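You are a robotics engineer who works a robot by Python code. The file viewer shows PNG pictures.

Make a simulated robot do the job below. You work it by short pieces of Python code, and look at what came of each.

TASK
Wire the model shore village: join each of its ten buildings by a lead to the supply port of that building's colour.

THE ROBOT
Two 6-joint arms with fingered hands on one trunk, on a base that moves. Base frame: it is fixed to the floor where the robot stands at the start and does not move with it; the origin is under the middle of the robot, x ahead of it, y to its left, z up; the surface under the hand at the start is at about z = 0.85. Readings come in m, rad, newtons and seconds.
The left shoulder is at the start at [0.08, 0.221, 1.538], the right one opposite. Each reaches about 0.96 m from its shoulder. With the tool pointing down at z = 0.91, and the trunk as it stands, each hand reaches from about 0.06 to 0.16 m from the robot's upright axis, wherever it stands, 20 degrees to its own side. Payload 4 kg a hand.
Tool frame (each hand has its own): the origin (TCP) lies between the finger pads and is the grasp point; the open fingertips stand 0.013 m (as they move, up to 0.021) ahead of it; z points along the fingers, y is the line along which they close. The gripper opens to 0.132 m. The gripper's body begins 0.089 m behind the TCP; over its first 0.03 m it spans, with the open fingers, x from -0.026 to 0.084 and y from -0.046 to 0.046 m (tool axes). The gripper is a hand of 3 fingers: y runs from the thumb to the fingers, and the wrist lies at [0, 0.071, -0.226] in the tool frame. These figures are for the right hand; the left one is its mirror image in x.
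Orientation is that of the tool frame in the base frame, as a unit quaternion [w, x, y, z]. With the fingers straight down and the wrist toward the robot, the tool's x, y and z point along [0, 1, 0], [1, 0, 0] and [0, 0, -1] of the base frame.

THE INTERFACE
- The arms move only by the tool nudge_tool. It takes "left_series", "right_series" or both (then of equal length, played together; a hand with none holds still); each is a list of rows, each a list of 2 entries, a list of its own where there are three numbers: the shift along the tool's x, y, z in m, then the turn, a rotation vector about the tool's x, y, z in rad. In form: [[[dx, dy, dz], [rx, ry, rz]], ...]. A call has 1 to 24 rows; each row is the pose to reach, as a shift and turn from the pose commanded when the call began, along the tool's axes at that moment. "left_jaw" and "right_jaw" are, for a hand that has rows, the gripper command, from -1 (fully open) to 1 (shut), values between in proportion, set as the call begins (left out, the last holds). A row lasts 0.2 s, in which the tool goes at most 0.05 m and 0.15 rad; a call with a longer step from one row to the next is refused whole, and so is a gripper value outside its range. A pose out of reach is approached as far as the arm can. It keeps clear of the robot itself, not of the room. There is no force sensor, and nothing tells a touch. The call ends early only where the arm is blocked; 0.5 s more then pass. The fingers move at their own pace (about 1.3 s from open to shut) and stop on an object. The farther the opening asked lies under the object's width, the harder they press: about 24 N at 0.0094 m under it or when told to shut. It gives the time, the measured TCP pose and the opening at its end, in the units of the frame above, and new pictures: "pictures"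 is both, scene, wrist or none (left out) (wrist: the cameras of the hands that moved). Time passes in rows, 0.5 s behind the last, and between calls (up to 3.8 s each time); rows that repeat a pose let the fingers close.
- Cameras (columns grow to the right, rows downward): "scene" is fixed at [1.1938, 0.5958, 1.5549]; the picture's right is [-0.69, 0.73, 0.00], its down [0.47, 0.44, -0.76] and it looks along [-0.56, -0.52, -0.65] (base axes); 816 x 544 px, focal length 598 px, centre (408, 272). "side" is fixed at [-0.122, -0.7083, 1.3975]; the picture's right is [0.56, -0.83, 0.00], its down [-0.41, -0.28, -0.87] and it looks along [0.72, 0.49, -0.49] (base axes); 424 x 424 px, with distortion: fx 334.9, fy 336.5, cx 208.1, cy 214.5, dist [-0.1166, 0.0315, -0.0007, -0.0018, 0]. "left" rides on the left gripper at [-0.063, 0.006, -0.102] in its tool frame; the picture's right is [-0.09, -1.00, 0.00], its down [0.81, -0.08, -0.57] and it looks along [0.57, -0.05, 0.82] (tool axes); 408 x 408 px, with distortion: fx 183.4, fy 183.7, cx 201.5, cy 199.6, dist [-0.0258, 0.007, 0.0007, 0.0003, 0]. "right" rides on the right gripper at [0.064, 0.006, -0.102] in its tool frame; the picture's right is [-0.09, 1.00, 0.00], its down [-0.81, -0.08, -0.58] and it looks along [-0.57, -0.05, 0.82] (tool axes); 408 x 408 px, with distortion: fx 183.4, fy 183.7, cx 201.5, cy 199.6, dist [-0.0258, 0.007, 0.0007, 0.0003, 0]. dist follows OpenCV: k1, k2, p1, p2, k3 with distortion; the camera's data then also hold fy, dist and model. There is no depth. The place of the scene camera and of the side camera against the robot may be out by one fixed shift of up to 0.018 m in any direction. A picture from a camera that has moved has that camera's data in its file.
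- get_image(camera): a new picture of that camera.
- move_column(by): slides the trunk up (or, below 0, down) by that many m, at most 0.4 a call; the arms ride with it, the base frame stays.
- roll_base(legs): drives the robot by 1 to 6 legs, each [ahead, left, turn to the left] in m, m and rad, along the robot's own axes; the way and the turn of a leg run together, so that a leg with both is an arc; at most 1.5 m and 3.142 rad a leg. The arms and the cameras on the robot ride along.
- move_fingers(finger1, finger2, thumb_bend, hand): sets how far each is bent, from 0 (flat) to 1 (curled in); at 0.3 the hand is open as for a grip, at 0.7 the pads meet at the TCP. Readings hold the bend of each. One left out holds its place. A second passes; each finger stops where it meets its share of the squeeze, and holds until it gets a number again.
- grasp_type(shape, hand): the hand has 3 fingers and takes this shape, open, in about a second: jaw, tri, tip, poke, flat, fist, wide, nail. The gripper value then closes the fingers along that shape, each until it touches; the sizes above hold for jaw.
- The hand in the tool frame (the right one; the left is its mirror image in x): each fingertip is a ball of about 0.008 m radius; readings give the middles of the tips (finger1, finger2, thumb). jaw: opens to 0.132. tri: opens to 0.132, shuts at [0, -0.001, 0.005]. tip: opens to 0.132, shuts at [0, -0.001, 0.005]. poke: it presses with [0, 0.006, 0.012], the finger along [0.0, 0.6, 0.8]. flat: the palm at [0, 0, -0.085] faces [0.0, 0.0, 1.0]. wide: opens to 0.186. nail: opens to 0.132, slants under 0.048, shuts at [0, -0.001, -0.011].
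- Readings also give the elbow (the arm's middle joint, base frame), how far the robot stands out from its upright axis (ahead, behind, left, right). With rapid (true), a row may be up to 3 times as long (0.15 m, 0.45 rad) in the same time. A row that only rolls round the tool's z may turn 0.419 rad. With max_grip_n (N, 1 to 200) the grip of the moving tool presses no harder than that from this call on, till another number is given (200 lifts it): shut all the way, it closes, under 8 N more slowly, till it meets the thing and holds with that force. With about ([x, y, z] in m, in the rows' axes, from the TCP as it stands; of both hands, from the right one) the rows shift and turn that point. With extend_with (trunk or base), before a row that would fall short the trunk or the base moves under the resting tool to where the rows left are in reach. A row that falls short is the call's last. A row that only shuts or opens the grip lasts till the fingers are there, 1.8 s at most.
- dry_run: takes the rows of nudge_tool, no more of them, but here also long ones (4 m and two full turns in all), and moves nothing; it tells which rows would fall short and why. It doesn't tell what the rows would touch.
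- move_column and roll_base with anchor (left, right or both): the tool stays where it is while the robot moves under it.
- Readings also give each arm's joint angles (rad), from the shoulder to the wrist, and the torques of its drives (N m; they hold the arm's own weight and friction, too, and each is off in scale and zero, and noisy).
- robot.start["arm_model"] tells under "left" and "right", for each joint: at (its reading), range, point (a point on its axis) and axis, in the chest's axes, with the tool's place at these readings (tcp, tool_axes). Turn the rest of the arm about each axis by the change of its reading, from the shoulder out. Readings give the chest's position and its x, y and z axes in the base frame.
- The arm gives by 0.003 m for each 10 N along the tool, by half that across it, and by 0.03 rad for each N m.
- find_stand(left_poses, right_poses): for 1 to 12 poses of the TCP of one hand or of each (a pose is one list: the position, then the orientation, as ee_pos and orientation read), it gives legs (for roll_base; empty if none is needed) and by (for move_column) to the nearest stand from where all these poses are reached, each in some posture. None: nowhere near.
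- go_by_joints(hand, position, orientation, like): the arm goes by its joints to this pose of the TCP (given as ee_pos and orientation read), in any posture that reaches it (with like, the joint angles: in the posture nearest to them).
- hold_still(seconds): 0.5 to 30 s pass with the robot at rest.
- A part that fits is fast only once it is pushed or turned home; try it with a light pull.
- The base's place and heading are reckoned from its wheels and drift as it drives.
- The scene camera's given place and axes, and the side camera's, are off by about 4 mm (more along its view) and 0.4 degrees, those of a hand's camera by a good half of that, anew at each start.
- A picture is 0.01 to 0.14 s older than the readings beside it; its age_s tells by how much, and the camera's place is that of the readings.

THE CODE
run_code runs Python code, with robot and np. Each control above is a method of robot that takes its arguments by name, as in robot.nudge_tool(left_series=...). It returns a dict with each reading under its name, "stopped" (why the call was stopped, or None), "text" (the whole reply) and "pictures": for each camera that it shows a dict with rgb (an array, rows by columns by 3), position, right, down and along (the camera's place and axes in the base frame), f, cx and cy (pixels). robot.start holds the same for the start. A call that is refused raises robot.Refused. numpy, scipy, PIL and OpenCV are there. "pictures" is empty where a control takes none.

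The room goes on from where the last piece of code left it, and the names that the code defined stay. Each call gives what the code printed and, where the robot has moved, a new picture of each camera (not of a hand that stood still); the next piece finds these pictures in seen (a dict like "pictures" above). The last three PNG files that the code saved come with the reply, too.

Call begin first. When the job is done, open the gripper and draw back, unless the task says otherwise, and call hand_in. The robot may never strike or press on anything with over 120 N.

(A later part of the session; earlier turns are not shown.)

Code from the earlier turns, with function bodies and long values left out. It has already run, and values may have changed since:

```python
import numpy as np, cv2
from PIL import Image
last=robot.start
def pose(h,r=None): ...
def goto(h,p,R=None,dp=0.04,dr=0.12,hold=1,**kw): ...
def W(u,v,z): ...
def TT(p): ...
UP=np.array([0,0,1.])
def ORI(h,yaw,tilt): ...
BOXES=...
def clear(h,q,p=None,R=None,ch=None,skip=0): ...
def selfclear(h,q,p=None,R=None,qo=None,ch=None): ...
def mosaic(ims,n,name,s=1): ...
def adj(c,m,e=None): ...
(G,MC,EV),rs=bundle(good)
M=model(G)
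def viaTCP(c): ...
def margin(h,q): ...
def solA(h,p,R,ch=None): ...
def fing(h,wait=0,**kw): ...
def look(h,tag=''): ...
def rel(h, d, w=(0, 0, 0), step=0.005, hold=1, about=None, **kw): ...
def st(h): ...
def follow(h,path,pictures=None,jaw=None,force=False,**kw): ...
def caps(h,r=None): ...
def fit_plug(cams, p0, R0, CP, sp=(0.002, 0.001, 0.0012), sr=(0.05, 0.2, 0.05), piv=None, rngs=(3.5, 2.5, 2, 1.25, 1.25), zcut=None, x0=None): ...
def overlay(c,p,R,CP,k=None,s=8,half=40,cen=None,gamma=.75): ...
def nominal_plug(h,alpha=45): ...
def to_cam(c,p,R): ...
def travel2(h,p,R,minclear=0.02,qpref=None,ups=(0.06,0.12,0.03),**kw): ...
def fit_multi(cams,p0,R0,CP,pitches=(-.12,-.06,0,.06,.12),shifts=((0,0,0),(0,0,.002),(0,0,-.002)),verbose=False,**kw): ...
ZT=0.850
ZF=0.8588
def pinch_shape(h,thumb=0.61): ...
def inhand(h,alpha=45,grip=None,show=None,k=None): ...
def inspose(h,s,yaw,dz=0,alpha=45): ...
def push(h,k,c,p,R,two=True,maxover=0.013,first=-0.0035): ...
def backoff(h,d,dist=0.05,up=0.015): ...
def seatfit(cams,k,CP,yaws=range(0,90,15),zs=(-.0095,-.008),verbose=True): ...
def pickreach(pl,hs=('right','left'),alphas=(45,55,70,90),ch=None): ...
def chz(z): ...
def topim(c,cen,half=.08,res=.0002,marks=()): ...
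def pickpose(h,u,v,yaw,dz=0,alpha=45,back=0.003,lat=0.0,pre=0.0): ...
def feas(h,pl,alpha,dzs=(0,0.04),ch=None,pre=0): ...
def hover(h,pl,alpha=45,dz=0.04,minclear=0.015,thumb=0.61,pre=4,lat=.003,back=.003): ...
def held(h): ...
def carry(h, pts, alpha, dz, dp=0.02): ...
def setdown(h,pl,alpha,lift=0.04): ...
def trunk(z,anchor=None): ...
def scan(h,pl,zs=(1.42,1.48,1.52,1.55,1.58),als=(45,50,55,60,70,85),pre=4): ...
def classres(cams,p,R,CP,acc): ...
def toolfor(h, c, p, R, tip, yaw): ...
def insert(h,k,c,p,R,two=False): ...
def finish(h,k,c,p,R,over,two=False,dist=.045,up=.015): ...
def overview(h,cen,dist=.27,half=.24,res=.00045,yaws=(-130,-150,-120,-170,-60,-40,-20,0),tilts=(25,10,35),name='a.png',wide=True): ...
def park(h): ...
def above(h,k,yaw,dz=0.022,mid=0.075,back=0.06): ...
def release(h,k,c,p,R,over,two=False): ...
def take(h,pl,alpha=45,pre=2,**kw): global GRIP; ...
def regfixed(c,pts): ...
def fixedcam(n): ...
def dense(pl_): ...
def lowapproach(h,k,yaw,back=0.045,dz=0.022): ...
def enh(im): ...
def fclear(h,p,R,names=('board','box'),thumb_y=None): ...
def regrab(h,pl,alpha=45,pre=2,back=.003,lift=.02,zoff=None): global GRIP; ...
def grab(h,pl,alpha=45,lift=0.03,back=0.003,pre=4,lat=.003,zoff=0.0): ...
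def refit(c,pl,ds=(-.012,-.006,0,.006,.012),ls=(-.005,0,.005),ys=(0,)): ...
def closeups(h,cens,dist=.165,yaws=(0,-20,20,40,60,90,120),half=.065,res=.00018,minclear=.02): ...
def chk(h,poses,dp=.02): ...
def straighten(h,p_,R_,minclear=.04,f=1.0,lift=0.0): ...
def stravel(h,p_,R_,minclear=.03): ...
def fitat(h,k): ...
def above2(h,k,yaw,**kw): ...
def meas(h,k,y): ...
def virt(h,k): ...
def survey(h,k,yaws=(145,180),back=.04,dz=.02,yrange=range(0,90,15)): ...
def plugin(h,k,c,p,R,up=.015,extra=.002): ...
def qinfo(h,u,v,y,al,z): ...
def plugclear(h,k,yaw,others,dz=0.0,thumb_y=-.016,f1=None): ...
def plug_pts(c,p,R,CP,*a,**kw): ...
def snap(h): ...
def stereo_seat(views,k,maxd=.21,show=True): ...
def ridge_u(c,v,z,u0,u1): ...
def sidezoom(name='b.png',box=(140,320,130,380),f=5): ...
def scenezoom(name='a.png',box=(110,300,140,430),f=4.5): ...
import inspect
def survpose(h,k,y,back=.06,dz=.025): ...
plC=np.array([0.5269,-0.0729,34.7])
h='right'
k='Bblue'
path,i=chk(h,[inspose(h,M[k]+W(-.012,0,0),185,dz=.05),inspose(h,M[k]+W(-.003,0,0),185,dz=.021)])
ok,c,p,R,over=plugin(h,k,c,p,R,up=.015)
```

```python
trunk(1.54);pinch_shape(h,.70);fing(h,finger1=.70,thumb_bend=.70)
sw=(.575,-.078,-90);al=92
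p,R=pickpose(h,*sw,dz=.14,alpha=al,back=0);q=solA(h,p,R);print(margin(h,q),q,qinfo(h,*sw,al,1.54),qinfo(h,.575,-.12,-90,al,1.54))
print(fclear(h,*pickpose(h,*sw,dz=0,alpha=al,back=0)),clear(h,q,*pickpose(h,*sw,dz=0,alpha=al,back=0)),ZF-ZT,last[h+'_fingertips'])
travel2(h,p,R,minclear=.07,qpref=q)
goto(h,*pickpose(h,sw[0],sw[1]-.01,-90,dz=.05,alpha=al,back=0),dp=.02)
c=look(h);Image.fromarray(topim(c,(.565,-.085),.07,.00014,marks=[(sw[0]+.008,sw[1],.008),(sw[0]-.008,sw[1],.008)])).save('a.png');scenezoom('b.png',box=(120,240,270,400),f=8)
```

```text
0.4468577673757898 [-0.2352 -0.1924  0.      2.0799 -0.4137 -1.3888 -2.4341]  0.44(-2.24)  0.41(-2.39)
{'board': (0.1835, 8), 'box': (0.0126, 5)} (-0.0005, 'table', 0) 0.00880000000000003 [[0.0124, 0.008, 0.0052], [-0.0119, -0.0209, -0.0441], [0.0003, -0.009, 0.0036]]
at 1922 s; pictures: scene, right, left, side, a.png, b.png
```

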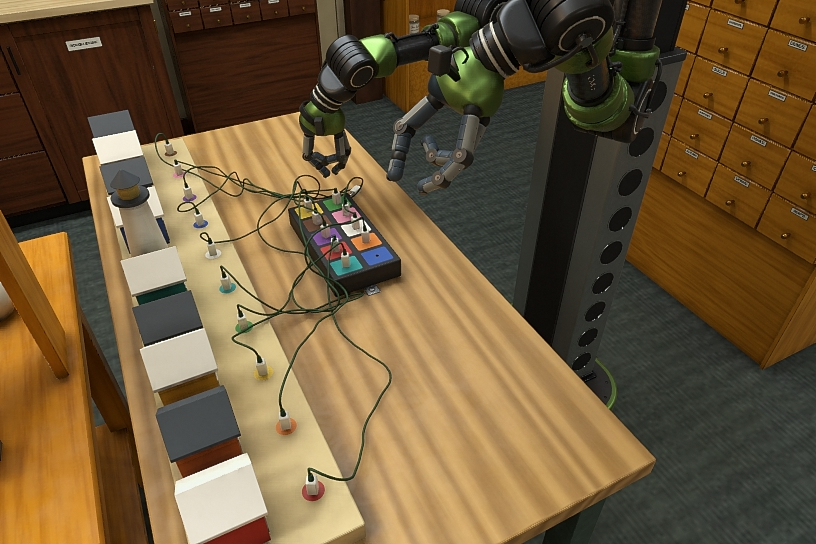

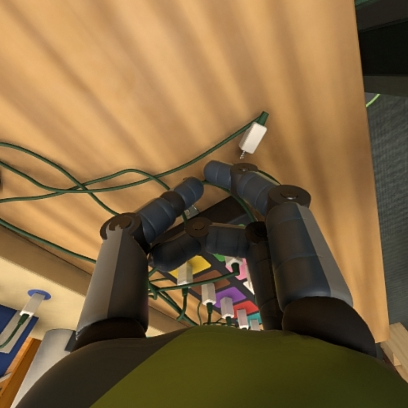

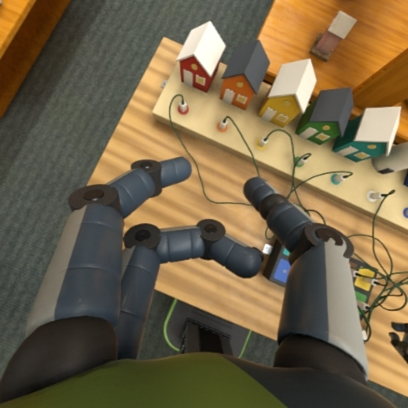

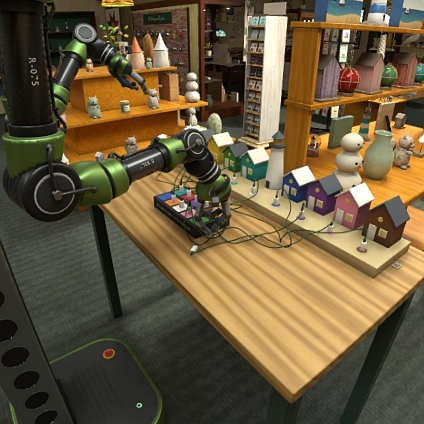

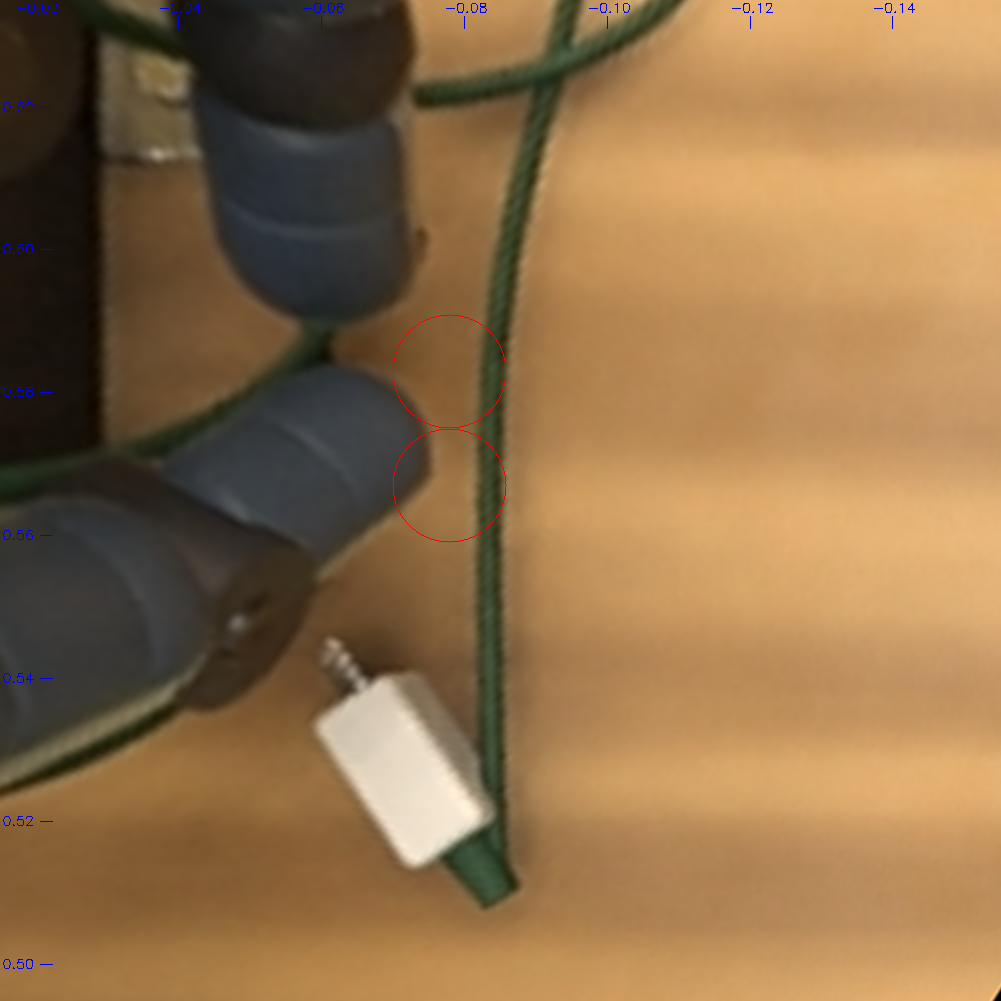

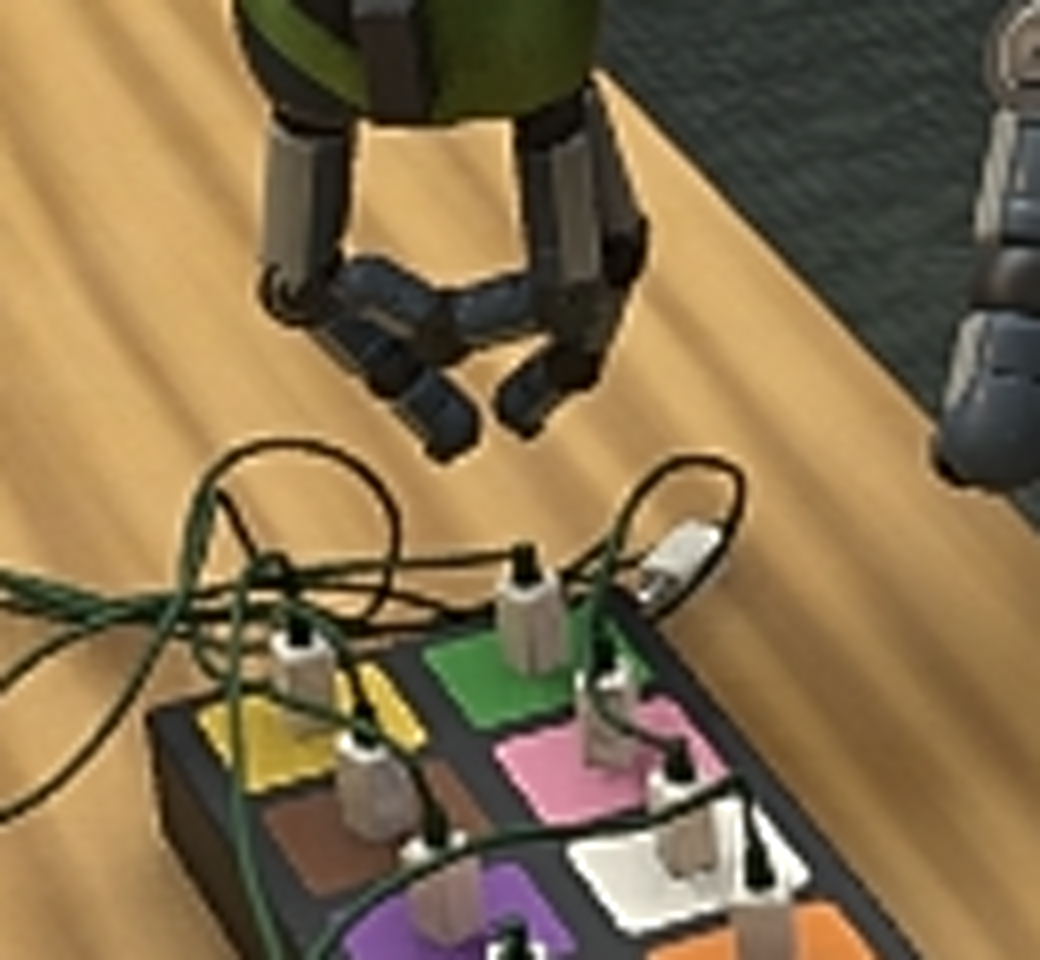

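```python
goto(h,*pickpose(h,.572,-.0755,-90,dz=.012,alpha=al,back=0),dp=.012)
c=look(h);tp,tR=pose(h);tpc=c['position']-(adj(viaTCP(c),MC[h])['position']-tp);off=tpc-tp;print(TT(off)*1000)
p,R=pickpose(h,.572,-.0755,-90,dz=.0008,alpha=al,back=0);goto(h,p-off,R,dp=.005)
c1_=look(h)
rel(h,W(-.006,-.036,0),step=.008);c2_=look(h);rel(h,W(0,.004,.03),step=.01)
c=look(h);mosaic([cv2.resize(a['rgb'][60:260,100:300],None,fx=3,fy=3,interpolation=cv2.INTER_CUBIC) for a in(c1_,c2_)],2,'b.png')
rel(h,W(-.03,.02,.04),step=.02);c=look(h)
Image.fromarray(topim(c,(.555,-.095),.07,.00014)).save('a.png');plC,n,e=refit(c,plC,ys=(-15,0,15));print(plC,n,e)
```

```text
[ 0.4627 -0.0137  0.1143]
[ 0.5193 -0.0877 53.2245] 38 0.11490839811973273
at 1929 s; pictures: scene, right, side, b.png, a.png
```

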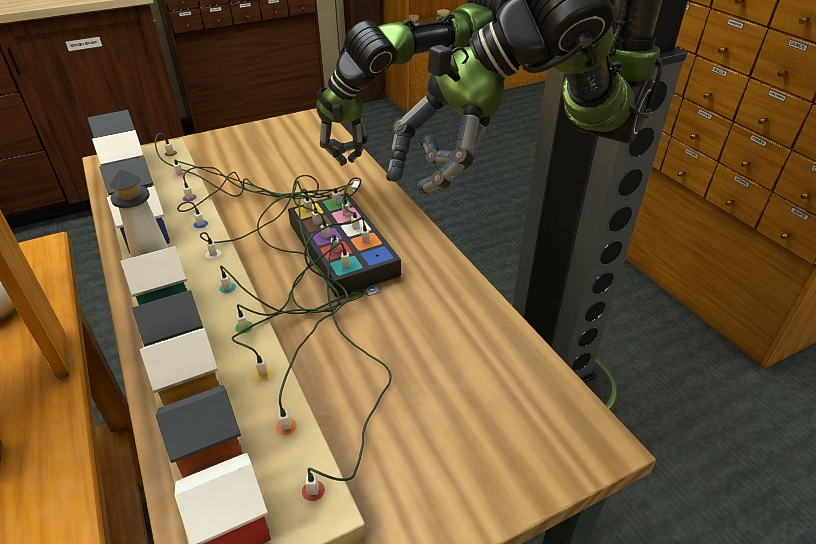

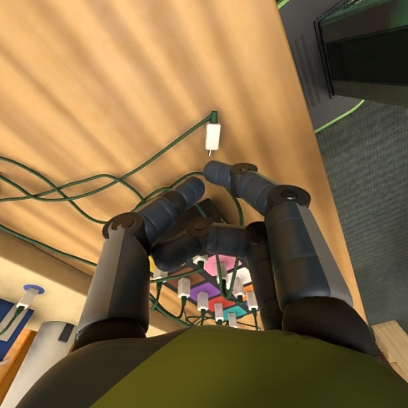

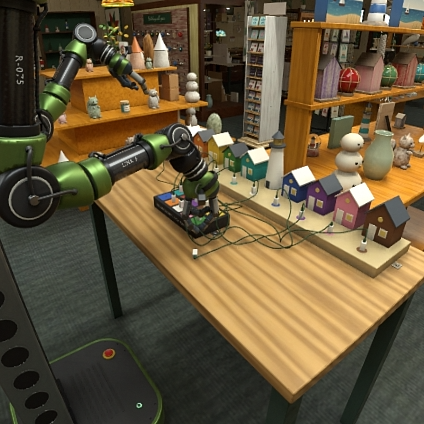

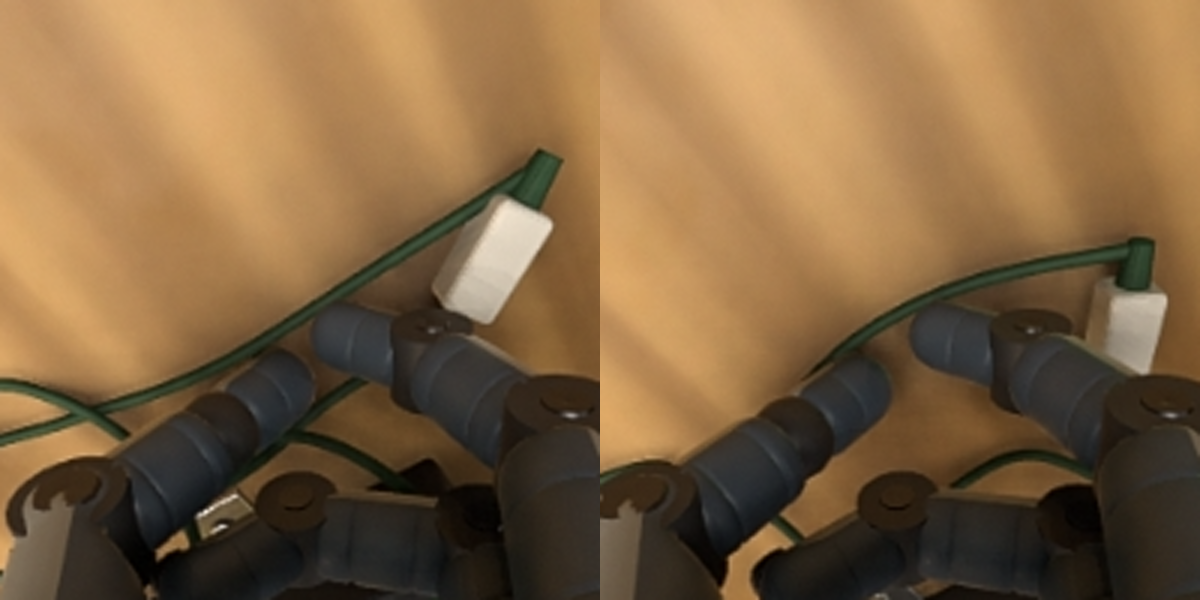

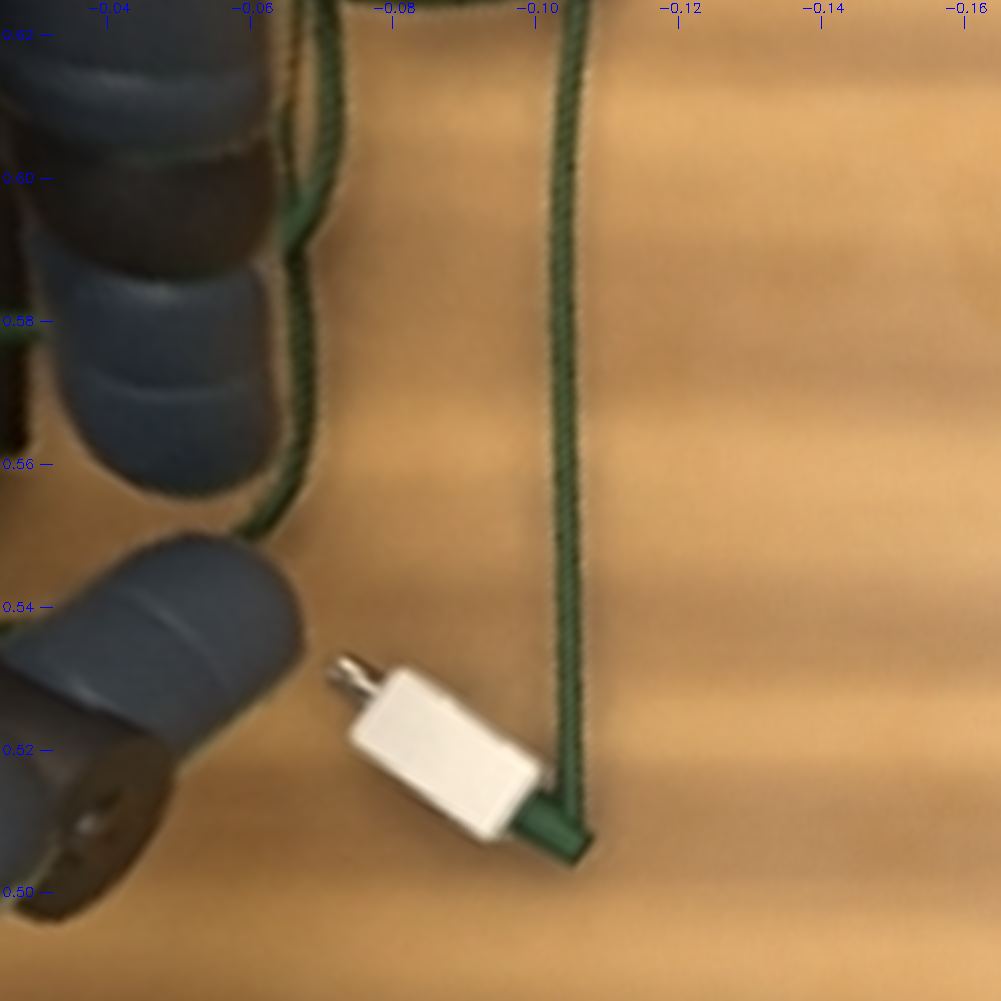

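```python
for (u,v) in ((.519,-.088),(.513,-.10),(.51,-.07)):
  for y in (50,60,70,80): print(u,v,y,[round(float(feas('left',(u,v,y),46,ch=chz(z),pre=2,dzs=(0,.03))),2) for z in (1.33,1.36,1.39,1.42,1.45,1.48)])
for y in (-127,-110,-95): print(y,[qinfo('right',.515,-.09,y,a,z) for z in (1.54,1.58) for a in(75,85)])
P=pickpose('left',.513,-.10,68,alpha=46);q=solA('left',*P,chz(1.39));print(q,None if q is None else (clear('left',q,*P),selfclear('left',q,*P)))
```

```text
0.519 -0.088 50 [0.39, 0.42, 0.45, 0.48, 0.52, 0.33]
0.519 -0.088 60 [0.27, 0.3, 0.34, 0.38, -9.0, -9.0]
0.519 -0.088 70 [0.16, 0.2, 0.24, -9.0, -9.0, -9.0]
0.519 -0.088 80 [0.07, 0.11, -9.0, -9.0, -9.0, -9.0]
0.513 -0.1 50 [0.38, 0.41, 0.44, 0.48, 0.51, -9.0]
0.513 -0.1 60 [0.26, 0.29, 0.33, 0.38, -9.0, -9.0]
0.513 -0.1 70 [0.16, 0.19, 0.24, -9.0, -9.0, -9.0]
0.513 -0.1 80 [0.07, -9.0, -9.0, -9.0, -9.0, -9.0]
0.51 -0.07 50 [0.37, 0.4, 0.43, 0.46, 0.5, 0.52]
0.51 -0.07 60 [0.25, 0.28, 0.31, 0.35, 0.39, -9.0]
0.51 -0.07 70 [0.14, 0.17, 0.21, 0.25, -9.0, -9.0]
0.51 -0.07 80 [0.03, 0.07, 0.13, -9.0, -9.0, -9.0]
-127 [' 0.36(-1.63)', ' 0.49(-1.61)', ' 0.45(-1.54)', ' 0.45(-1.53)']
-110 [' 0.49(-1.80)', ' 0.57(-1.82)', ' 0.43(-1.71)', ' 0.53(-1.74)']
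-95 [' 0.62(-1.96)', ' 0.63(-2.03)', ' 0.55(-1.86)', ' 0.59(-1.95)']
[-1.2976  0.8504  0.      0.3044 -1.1155 -1.6722 -1.8138] ((-0.0016, 'table', 0), -0.067)
at 1929 s; pictures: none, as the robot has not moved
```

```python
goto(h,*pickpose(h,.58,-.093,-90,dz=.035,alpha=al,back=0),dp=.02)
p,R=pickpose(h,.58,-.094,-90,dz=.0008,alpha=al,back=0);goto(h,p-off,R,dp=.008)
rel(h,W(-.002,-.042,0),step=.008);c2_=look(h);rel(h,W(0,.004,.03),step=.01)
rel(h,W(-.04,.03,.04),step=.02);c=look(h)
Image.fromarray(topim(c,(.555,-.105),.07,.00014)).save('a.png');plC,n,e=refit(c,plC,ls=(-.012,-.006,0,.006),ys=(0,15,25));print(plC,n,e)
```

```text
[ 0.5178 -0.1028 59.8321] 38 0.08043583222604861
at 1936 s; pictures: scene, right, side, a.png
```

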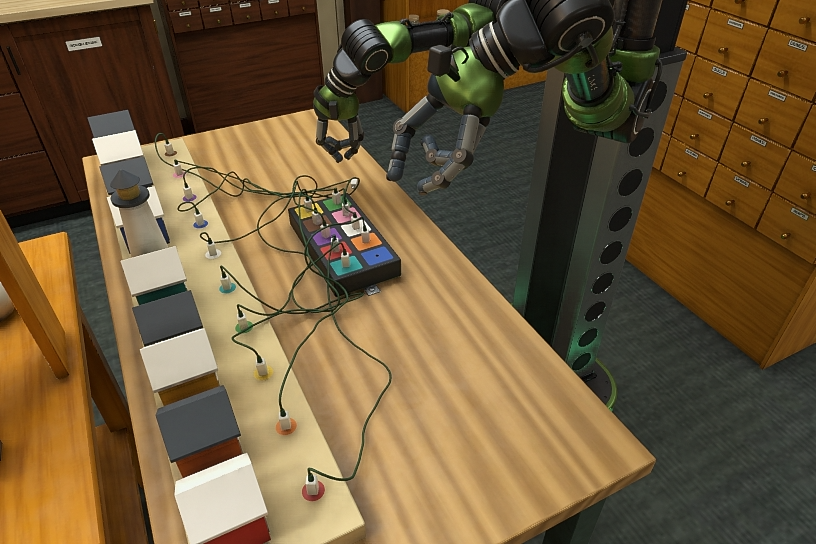

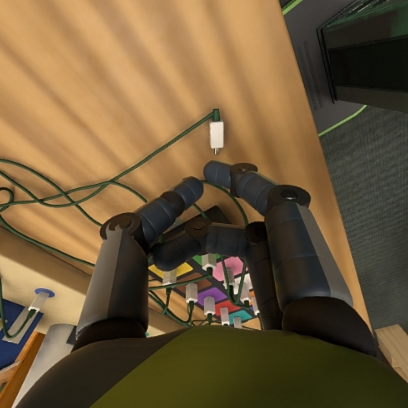

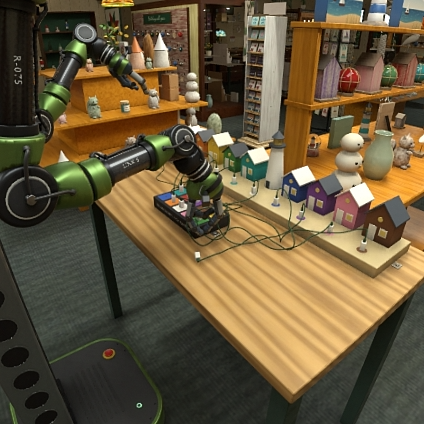

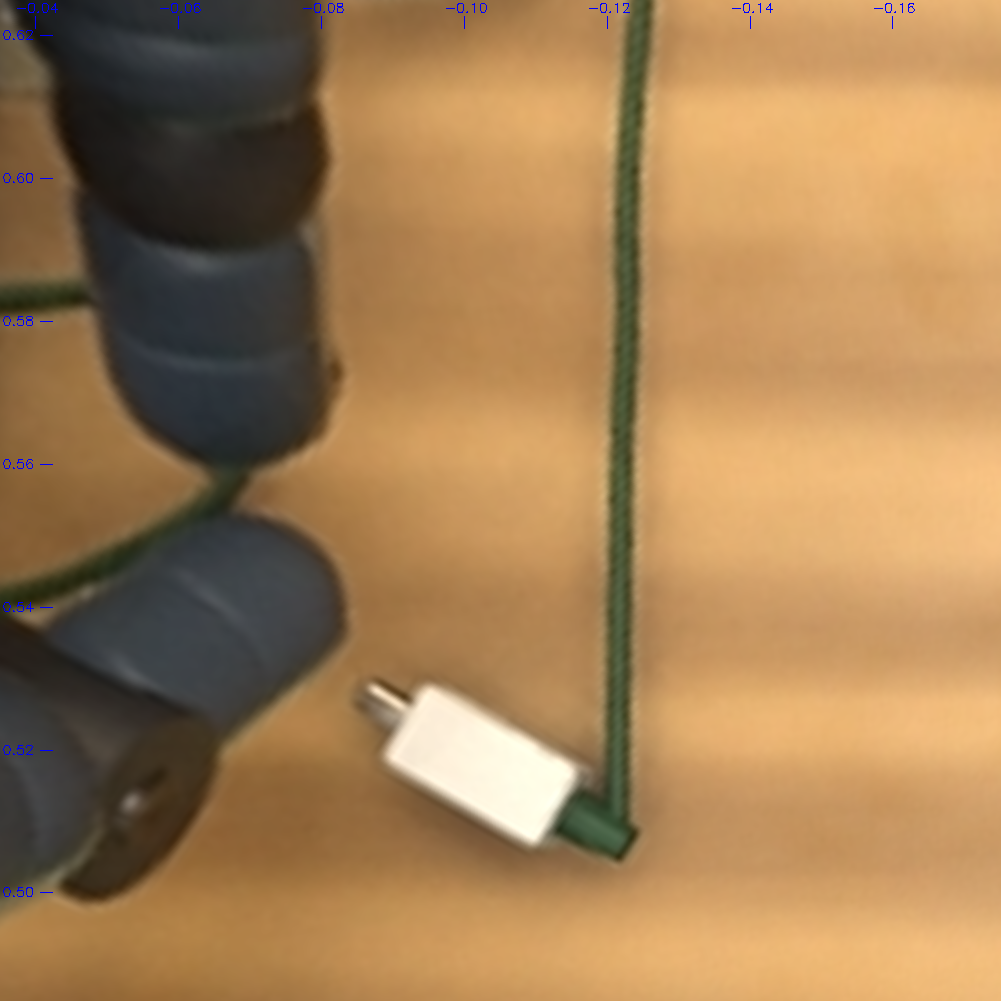

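```python
rel(h,UP*.1,step=.03)
zc=1.41;P=pickpose('left',*plC,alpha=46,pre=3);qL=solA('left',*P,chz(zc));print(qL,margin('left',qL),[round(float(feas('left',plC,46,ch=chz(z),pre=3,dzs=(0,.04))),2) for z in (1.38,1.40,1.41,1.42,1.43,1.44)])
for pp in [(.64,-.25,1.08),(.6,-.42,1.12),(.55,-.52,1.12),(.5,-.6,1.12)]:
    for y in(-20,-45):
        R_=ORI('right',y,40);q=solA('right',W(*pp),R_,chz(zc))
        print(pp,y,None if q is None else (round(margin('right',q),2),selfclear('left',qL,*P,qo=q,ch=chz(zc)),clear('right',q,W(*pp),R_,chz(zc))))
print(BOXES)
```

```text
[-1.3259  0.6661  0.      0.5952 -1.183  -1.573  -1.9742] 0.4340924658804193 [0.33, 0.35, 0.37, 0.38, 0.3, -9.0]
(0.64, -0.25, 1.08) -20 (0.16, -0.05, (0.1699, 'table', 14))
(0.64, -0.25, 1.08) -45 (0.11, -0.052, (0.1811, 'table', 14))
(0.6, -0.42, 1.12) -20 (-0.02, -0.058, (0.1575, 'table', 14))
(0.6, -0.42, 1.12) -45 (0.22, -0.067, (0.1535, 'table', 14))
(0.55, -0.52, 1.12) -20 (-0.12, -0.027, (0.18, 'table', 14))
(0.55, -0.52, 1.12) -45 (0.15, -0.047, (0.1657, 'table', 14))
(0.5, -0.6, 1.12) -20 (-0.19, 0.024, (0.2112, 'table', 14))
(0.5, -0.6, 1.12) -45 (0.09, -0.015, (0.1877, 'table', 14))
{'table': (0.42, 1.05, -0.52, 0.73, 0.851), 'box': (0.56, 0.695, -0.03, 0.23, 0.892), 'board': (0.805, 1.03, -0.44, 0.64, 0.886), 'houses': (0.905, 1.03, -0.44, 0.64, 1.02), 'light': (0.905, 1.0, -0.005, 0.095, 1.12), 'shelf': (1.06, 2, -2, 2, 2.0)}
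at 1938 s; pictures: scene, right, side
```

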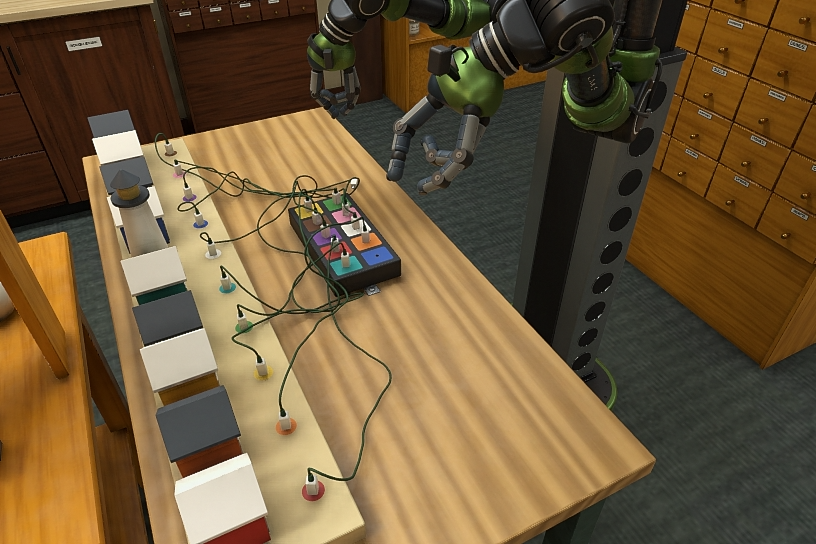

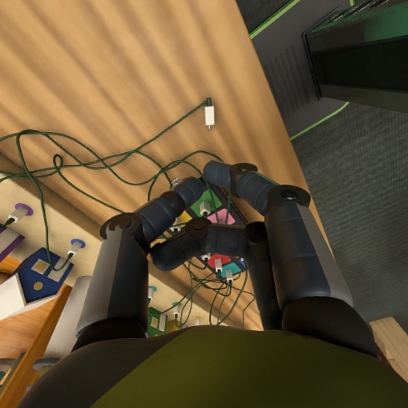

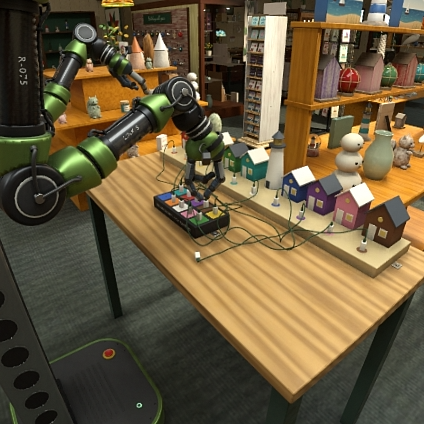

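```python
res=[]
for u in(.62,.72,.82):
  for v in(-.35,-.48,-.6):
    for z in(1.15,1.25,1.35):
      for y,t in((-20,40),(-20,60),(-40,60),(-40,40)):
        R_=ORI('right',y,t);p_=W(u,v,z);q=solA('right',p_,R_,chz(zc))
        if q is None or margin('right',q)<.2: continue
        res.append((selfclear('left',qL,*P,qo=q,ch=chz(zc)),(u,v,z,y,t),round(margin('right',q),2),clear('right',q,p_,R_,chz(zc))[:2],q.round(2)))
res.sort(key=lambda a:-a[0])
for r in res[:12]: print(r)
```

```text
(0.199, (0.82, -0.6, 1.35, -40, 40), 0.29, (0.2227, 'shelf'), array([ 0.8 ,  1.16,  0.  ,  1.23,  0.76, -1.71,  1.6 ]))
(0.172, (0.82, -0.6, 1.25, -20, 40), 0.21, (0.2227, 'shelf'), array([ 0.87,  1.08,  0.  ,  1.06,  0.96, -1.79,  1.2 ]))
(0.155, (0.82, -0.6, 1.35, -20, 60), 0.34, (0.2247, 'shelf'), array([ 0.91,  1.03,  0.  ,  1.3 ,  1.11, -1.67,  1.15]))
(0.13, (0.82, -0.6, 1.25, -40, 40), 0.39, (0.2227, 'shelf'), array([ 0.8 ,  0.98,  0.  ,  1.29,  0.76, -1.62,  1.51]))
(0.123, (0.82, -0.6, 1.15, -20, 40), 0.32, (0.2054, 'houses'), array([ 0.87,  0.95,  0.  ,  1.02,  0.94, -1.69,  1.06]))
(0.116, (0.82, -0.6, 1.35, -40, 60), 0.51, (0.2233, 'shelf'), array([ 0.81,  0.94,  0.  ,  1.52,  0.79, -1.5 ,  1.42]))
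(0.094, (0.82, -0.6, 1.25, -20, 60), 0.41, (0.2247, 'shelf'), array([ 0.91,  0.87,  0.  ,  1.31,  1.11, -1.6 ,  1.01]))
(0.086, (0.82, -0.48, 1.35, -20, 60), 0.3, (0.2247, 'shelf'), array([ 0.76,  0.86,  0.  ,  1.71,  1.03, -1.7 ,  1.4 ]))
(0.081, (0.72, -0.6, 1.25, -40, 40), 0.2, (0.2556, 'table'), array([ 0.93,  0.83,  0.  ,  1.6 ,  0.86, -1.8 ,  1.58]))
(0.08, (0.72, -0.6, 1.35, -40, 60), 0.34, (0.2539, 'table'), array([ 0.95,  0.83,  0.  ,  1.79,  0.91, -1.66,  1.49]))
(0.076, (0.82, -0.6, 1.15, -40, 40), 0.52, (0.2003, 'houses'), array([ 0.8 ,  0.83,  0.  ,  1.26,  0.76, -1.49,  1.39]))
(0.068, (0.62, -0.6, 1.35, -40, 60), 0.21, (0.2392, 'table'), array([ 1.13,  0.75,  0.  ,  1.99,  1.08, -1.79,  1.54]))
at 1938 s; pictures: none, as the robot has not moved
```

```python
p_=W(.82,-.6,1.27+1.54-zc);R_=ORI('right',-40,40);travel2('right',p_,R_,minclear=.06,qpref=solA('right',p_,R_))
h='left';pinch_shape(h,.65)
p,R=pickpose(h,*plC,dz=.04+1.54-zc,alpha=46,pre=3,lat=.002);q=solA(h,p,R);print(q,margin(h,q),selfclear(h,q,p,R))
travel2(h,p,R,minclear=.08,qpref=q)
c=look(h);print(refit(c,plC))
```

```text
[-1.3296  0.5751  0.      0.8917 -1.1909 -1.6532 -2.1622] 0.35391932021406847 0.107
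(array([ 0.5182, -0.1032, 58.7767]), 27, 0.14079741275376725)
at 1962 s; pictures: scene, right, left, side
```

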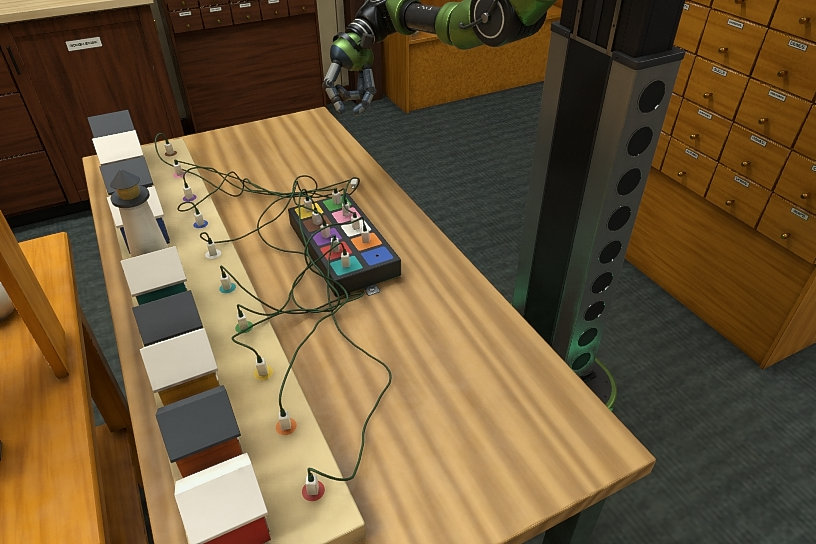

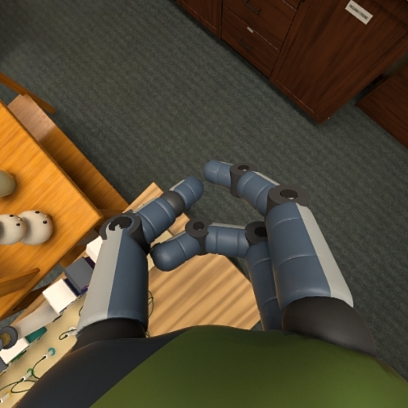

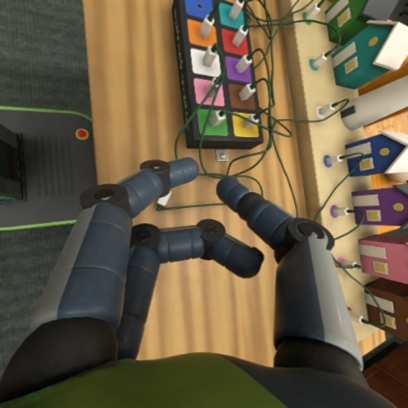

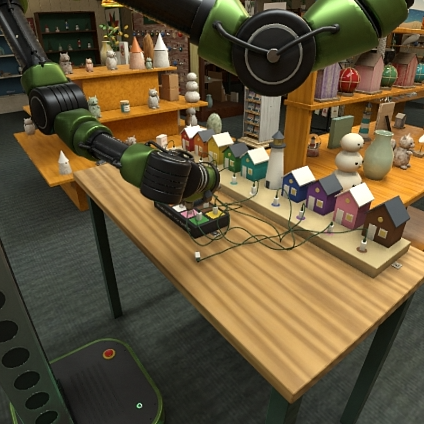

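```python
print(last['left_elbow'],TT(np.array(last['left_elbow'])),last['robot x, y, heading'],last['stands out'],last['left_joint torques'])
trunk(1.47);print(last['stopped'],last['left_joint torques'],TT(pose(h)[0]))
trunk(zc);print(last['stopped'],last['left_joint torques'],TT(pose(h)[0]))
pl,n,e,im=hover(h,plC,alpha=46,thumb=.65,pre=3,lat=.002);Image.fromarray(im).save('c.png')
```

```text
[0.3006, -0.0056, 1.2411] [0.2851 0.0954 1.2411] [0.1789, 0.0419, -0.332] [0.688, 0.29, 0.309, 0.742] [-2.15, 19.04, 1.43, 6.15, -0.88, -0.22, 0.05]
None [-1.48, 20.23, 1.27, 6.06, -0.92, -0.03, 0.16] [ 0.5139 -0.1109  0.9599]
None [-1.9, 20.0, 1.16, 6.21, -0.95, -0.02, 0.12] [ 0.5118 -0.1121  0.8974]
near fit [ 0.5184 -0.1036 60.0421] 38 0.12
at 1968 s; pictures: scene, right, left, side, c.png
```

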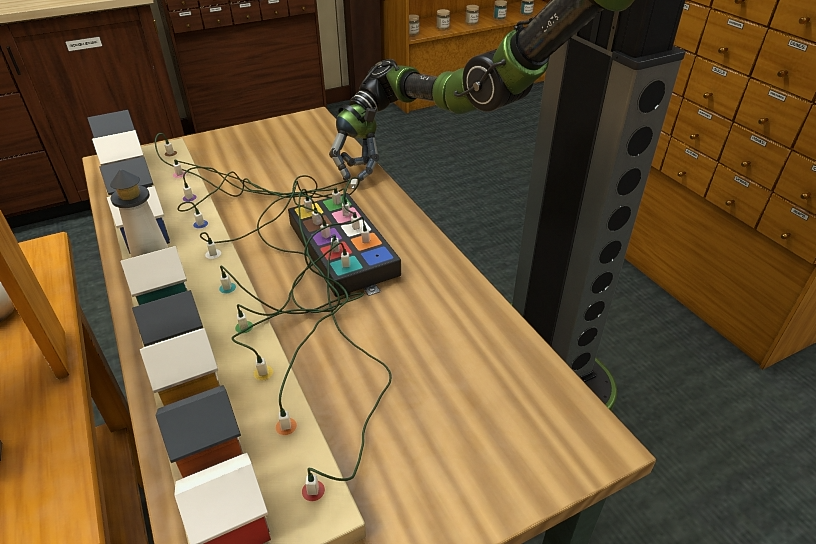

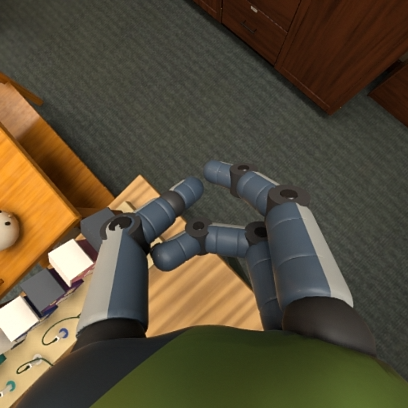

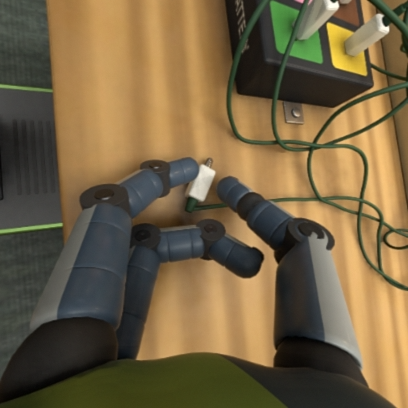

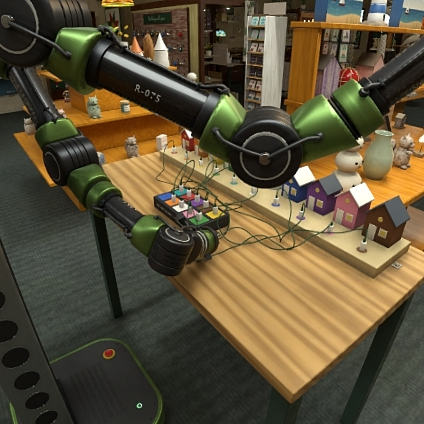

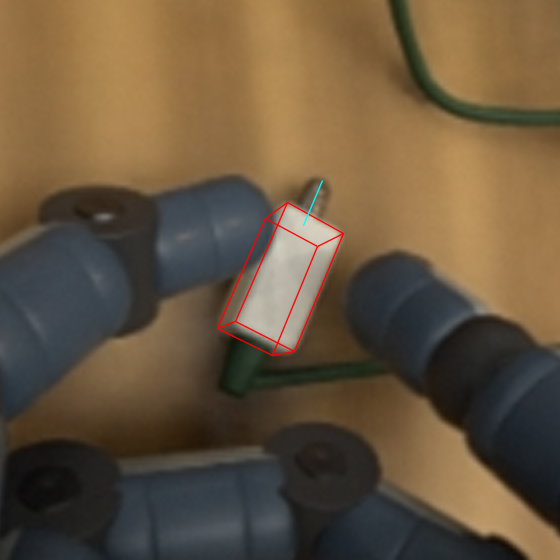

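```python
pl=grab(h,pl,alpha=46,pre=3,lat=.002);print(held(h))
c,p,R,inf=inhand(h,46);GRIP=to_cam(c,p,R);mosaic([overlay(c,p,R,caps(h),None,7,40,cen=p)],1,'c.png')
k='Pblue'
for y in (130,140,150,160): print(y,plugclear(h,k,y,['Porange','Pred','Pteal']),[[ (lambda q: None if q is None else round(float(margin(h,q)),2))(solA(h,*inspose(h,M[k],y,dz=dz),chz(z))) for dz in (0,.05,.15)] for z in (1.52,1.58)])
```

```text
last move [ 1.7 -1.2 -3.8] cam-tcp [ 0.6 -1.  -0.3]
grip [-0.0117, 0.0101, 0.0021] [-0.0005, -0.0104, 0.005] 0.0097
True
inhand [ 0.0005  0.     -0.0041  0.0225  0.0746 -0.0492] score 0.55 [82] tilt [28.0498 49.8225]
130 {'Porange': 19.9, 'Pred': 59.6, 'Pteal': 32.7} [[0.57, 0.55, 0.29], [0.54, 0.57, 0.44]]
140 {'Porange': 16.3, 'Pred': 62.4, 'Pteal': 35.2} [[0.67, 0.55, 0.28], [0.62, 0.67, 0.43]]
150 {'Porange': 12.0, 'Pred': 58.8, 'Pteal': 37.9} [[0.71, 0.55, 0.28], [0.69, 0.74, 0.44]]
160 {'Porange': 6.7, 'Pred': 54.9, 'Pteal': 40.8} [[0.73, 0.57, 0.31], [0.7, 0.75, 0.46]]
at 1976 s; pictures: scene, left, side, c.png
```

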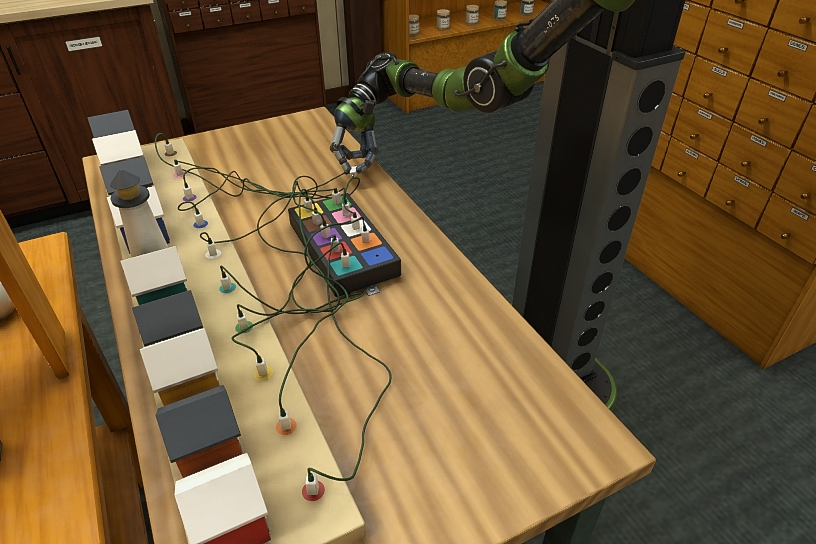

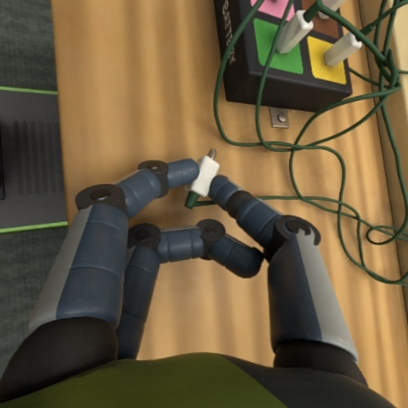

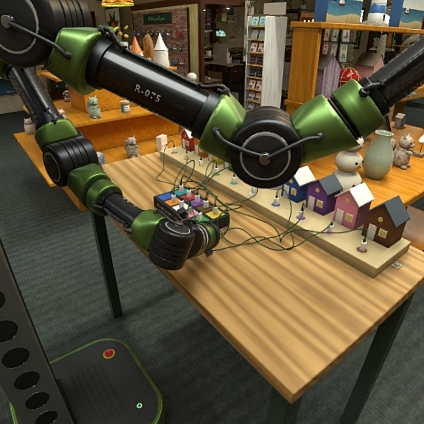

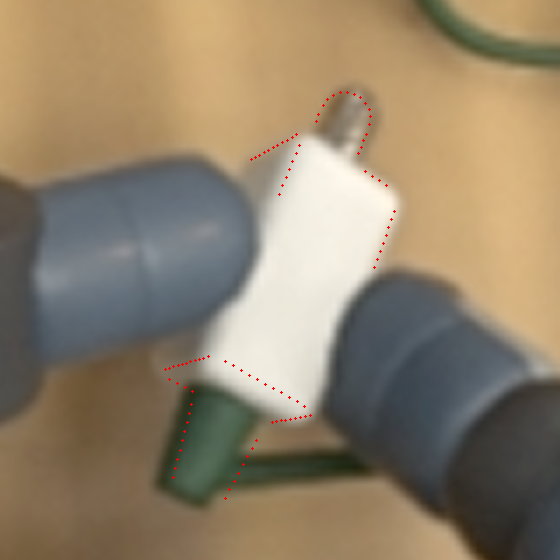

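```python
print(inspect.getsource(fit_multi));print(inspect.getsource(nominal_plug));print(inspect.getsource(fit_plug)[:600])
c=look(h);CP=caps(h);p0,R0=nominal_plug(h,46);res=[]
from scipy.spatial.transform import Rotation as Rot_
for yw in(-.16,-.1,-.04,.03):
  for rl in(-.1,0,.1):
    R1=R0@Rot_.from_rotvec([rl,0,yw]).as_matrix()
    p,R,inf=fit_multi([c],p0+R1[:,0]*.003,R1,CP,pitches=(-.1,0,.1),shifts=((0,0,0),(0,.0015,0),(-.002,0,0)),sp=(.003,.002,.0008),piv=np.array([-.003,0,.0025]))
    res.append((inf['score'],p,R,yw,rl))
res.sort(key=lambda a:-a[0])
for s,p,R,yw,rl in res[:6]: print(round(s,2),yw,rl,(R0.T@(p-p0)*1000).round(1),np.degrees(Rot_.from_matrix(R0.T@R).as_rotvec()).round(1))
mosaic([overlay(c,a[1],a[2],CP,None,7,40,cen=a[1]) for a in res[:2]],2,'c.png')
```

```text
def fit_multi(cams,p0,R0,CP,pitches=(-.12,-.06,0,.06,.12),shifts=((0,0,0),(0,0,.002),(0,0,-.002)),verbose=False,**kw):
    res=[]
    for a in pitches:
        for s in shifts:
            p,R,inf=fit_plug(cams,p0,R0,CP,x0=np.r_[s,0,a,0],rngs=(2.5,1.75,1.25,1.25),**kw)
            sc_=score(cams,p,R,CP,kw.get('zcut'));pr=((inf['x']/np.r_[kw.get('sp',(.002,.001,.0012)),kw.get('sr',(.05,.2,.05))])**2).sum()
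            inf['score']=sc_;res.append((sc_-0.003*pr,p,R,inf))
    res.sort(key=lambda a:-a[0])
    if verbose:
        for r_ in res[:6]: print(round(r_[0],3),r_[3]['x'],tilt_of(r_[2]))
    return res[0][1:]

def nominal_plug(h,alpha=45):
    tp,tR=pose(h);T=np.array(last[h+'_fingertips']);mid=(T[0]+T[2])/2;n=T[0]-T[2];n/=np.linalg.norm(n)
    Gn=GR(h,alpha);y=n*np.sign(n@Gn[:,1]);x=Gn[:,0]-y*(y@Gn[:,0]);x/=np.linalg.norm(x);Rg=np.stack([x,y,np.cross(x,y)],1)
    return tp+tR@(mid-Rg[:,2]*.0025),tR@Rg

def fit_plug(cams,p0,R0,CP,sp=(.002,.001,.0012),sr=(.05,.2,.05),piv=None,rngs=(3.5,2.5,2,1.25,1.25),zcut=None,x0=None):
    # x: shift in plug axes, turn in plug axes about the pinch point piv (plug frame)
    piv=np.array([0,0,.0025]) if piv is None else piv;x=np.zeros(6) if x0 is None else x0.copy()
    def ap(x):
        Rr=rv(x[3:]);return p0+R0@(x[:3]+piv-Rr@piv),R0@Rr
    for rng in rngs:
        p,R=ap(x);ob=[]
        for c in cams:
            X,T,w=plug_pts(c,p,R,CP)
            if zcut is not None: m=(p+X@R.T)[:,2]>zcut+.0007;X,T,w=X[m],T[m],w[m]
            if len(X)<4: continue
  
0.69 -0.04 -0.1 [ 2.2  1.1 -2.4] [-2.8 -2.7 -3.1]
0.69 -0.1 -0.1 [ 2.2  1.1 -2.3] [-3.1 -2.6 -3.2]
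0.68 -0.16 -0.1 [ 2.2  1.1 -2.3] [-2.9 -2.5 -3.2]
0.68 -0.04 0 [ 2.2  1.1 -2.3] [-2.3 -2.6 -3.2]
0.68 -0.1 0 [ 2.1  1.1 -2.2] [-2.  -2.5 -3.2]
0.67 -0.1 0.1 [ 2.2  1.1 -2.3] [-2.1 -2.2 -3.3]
at 1976 s; pictures: c.png
```

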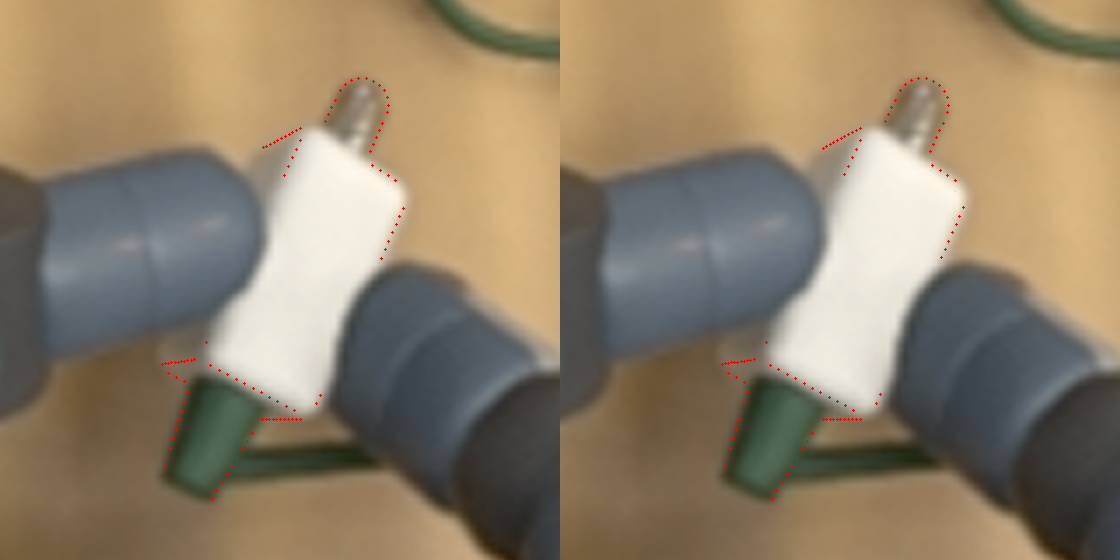

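```python
s,p,R=res[0][:3];GRIP=to_cam(c,p,R)
trunk(1.47)
path,i=straighten(h,*inspose(h,W(.60,-.08,ZT),140,dz=.16),.03,f=1);print(i,np.array([TT(a[0]) for a in path[::4]]).round(3).tolist())
assert i['margin']>.05 and i['clear'][0]>.03 and i['self']>.03
follow(h,path+[path[-1]],force=True);print(held(h));trunk(1.55,'left');print(held(h),TT(pose(h)[0]))
scenezoom('a.png',box=(110,260,150,410),f=5);sidezoom()
```

```text
{'margin': 0.198, 'jump': 0.106, 'err': 0.0, 'q': array([-0.9825,  0.1566,  0.    ,  1.8556, -0.663 , -1.7328, -0.7878]), 'clear': (0.094, 'table', 2), 'self': 0.079} [[0.52, -0.112, 0.953], [0.541, -0.103, 0.973], [0.561, -0.095, 0.993], [0.582, -0.087, 1.012], [0.602, -0.078, 1.032]]
True
True [ 0.6016 -0.0771  1.0309]
at 1983 s; pictures: scene, right, left, side, a.png, b.png
```

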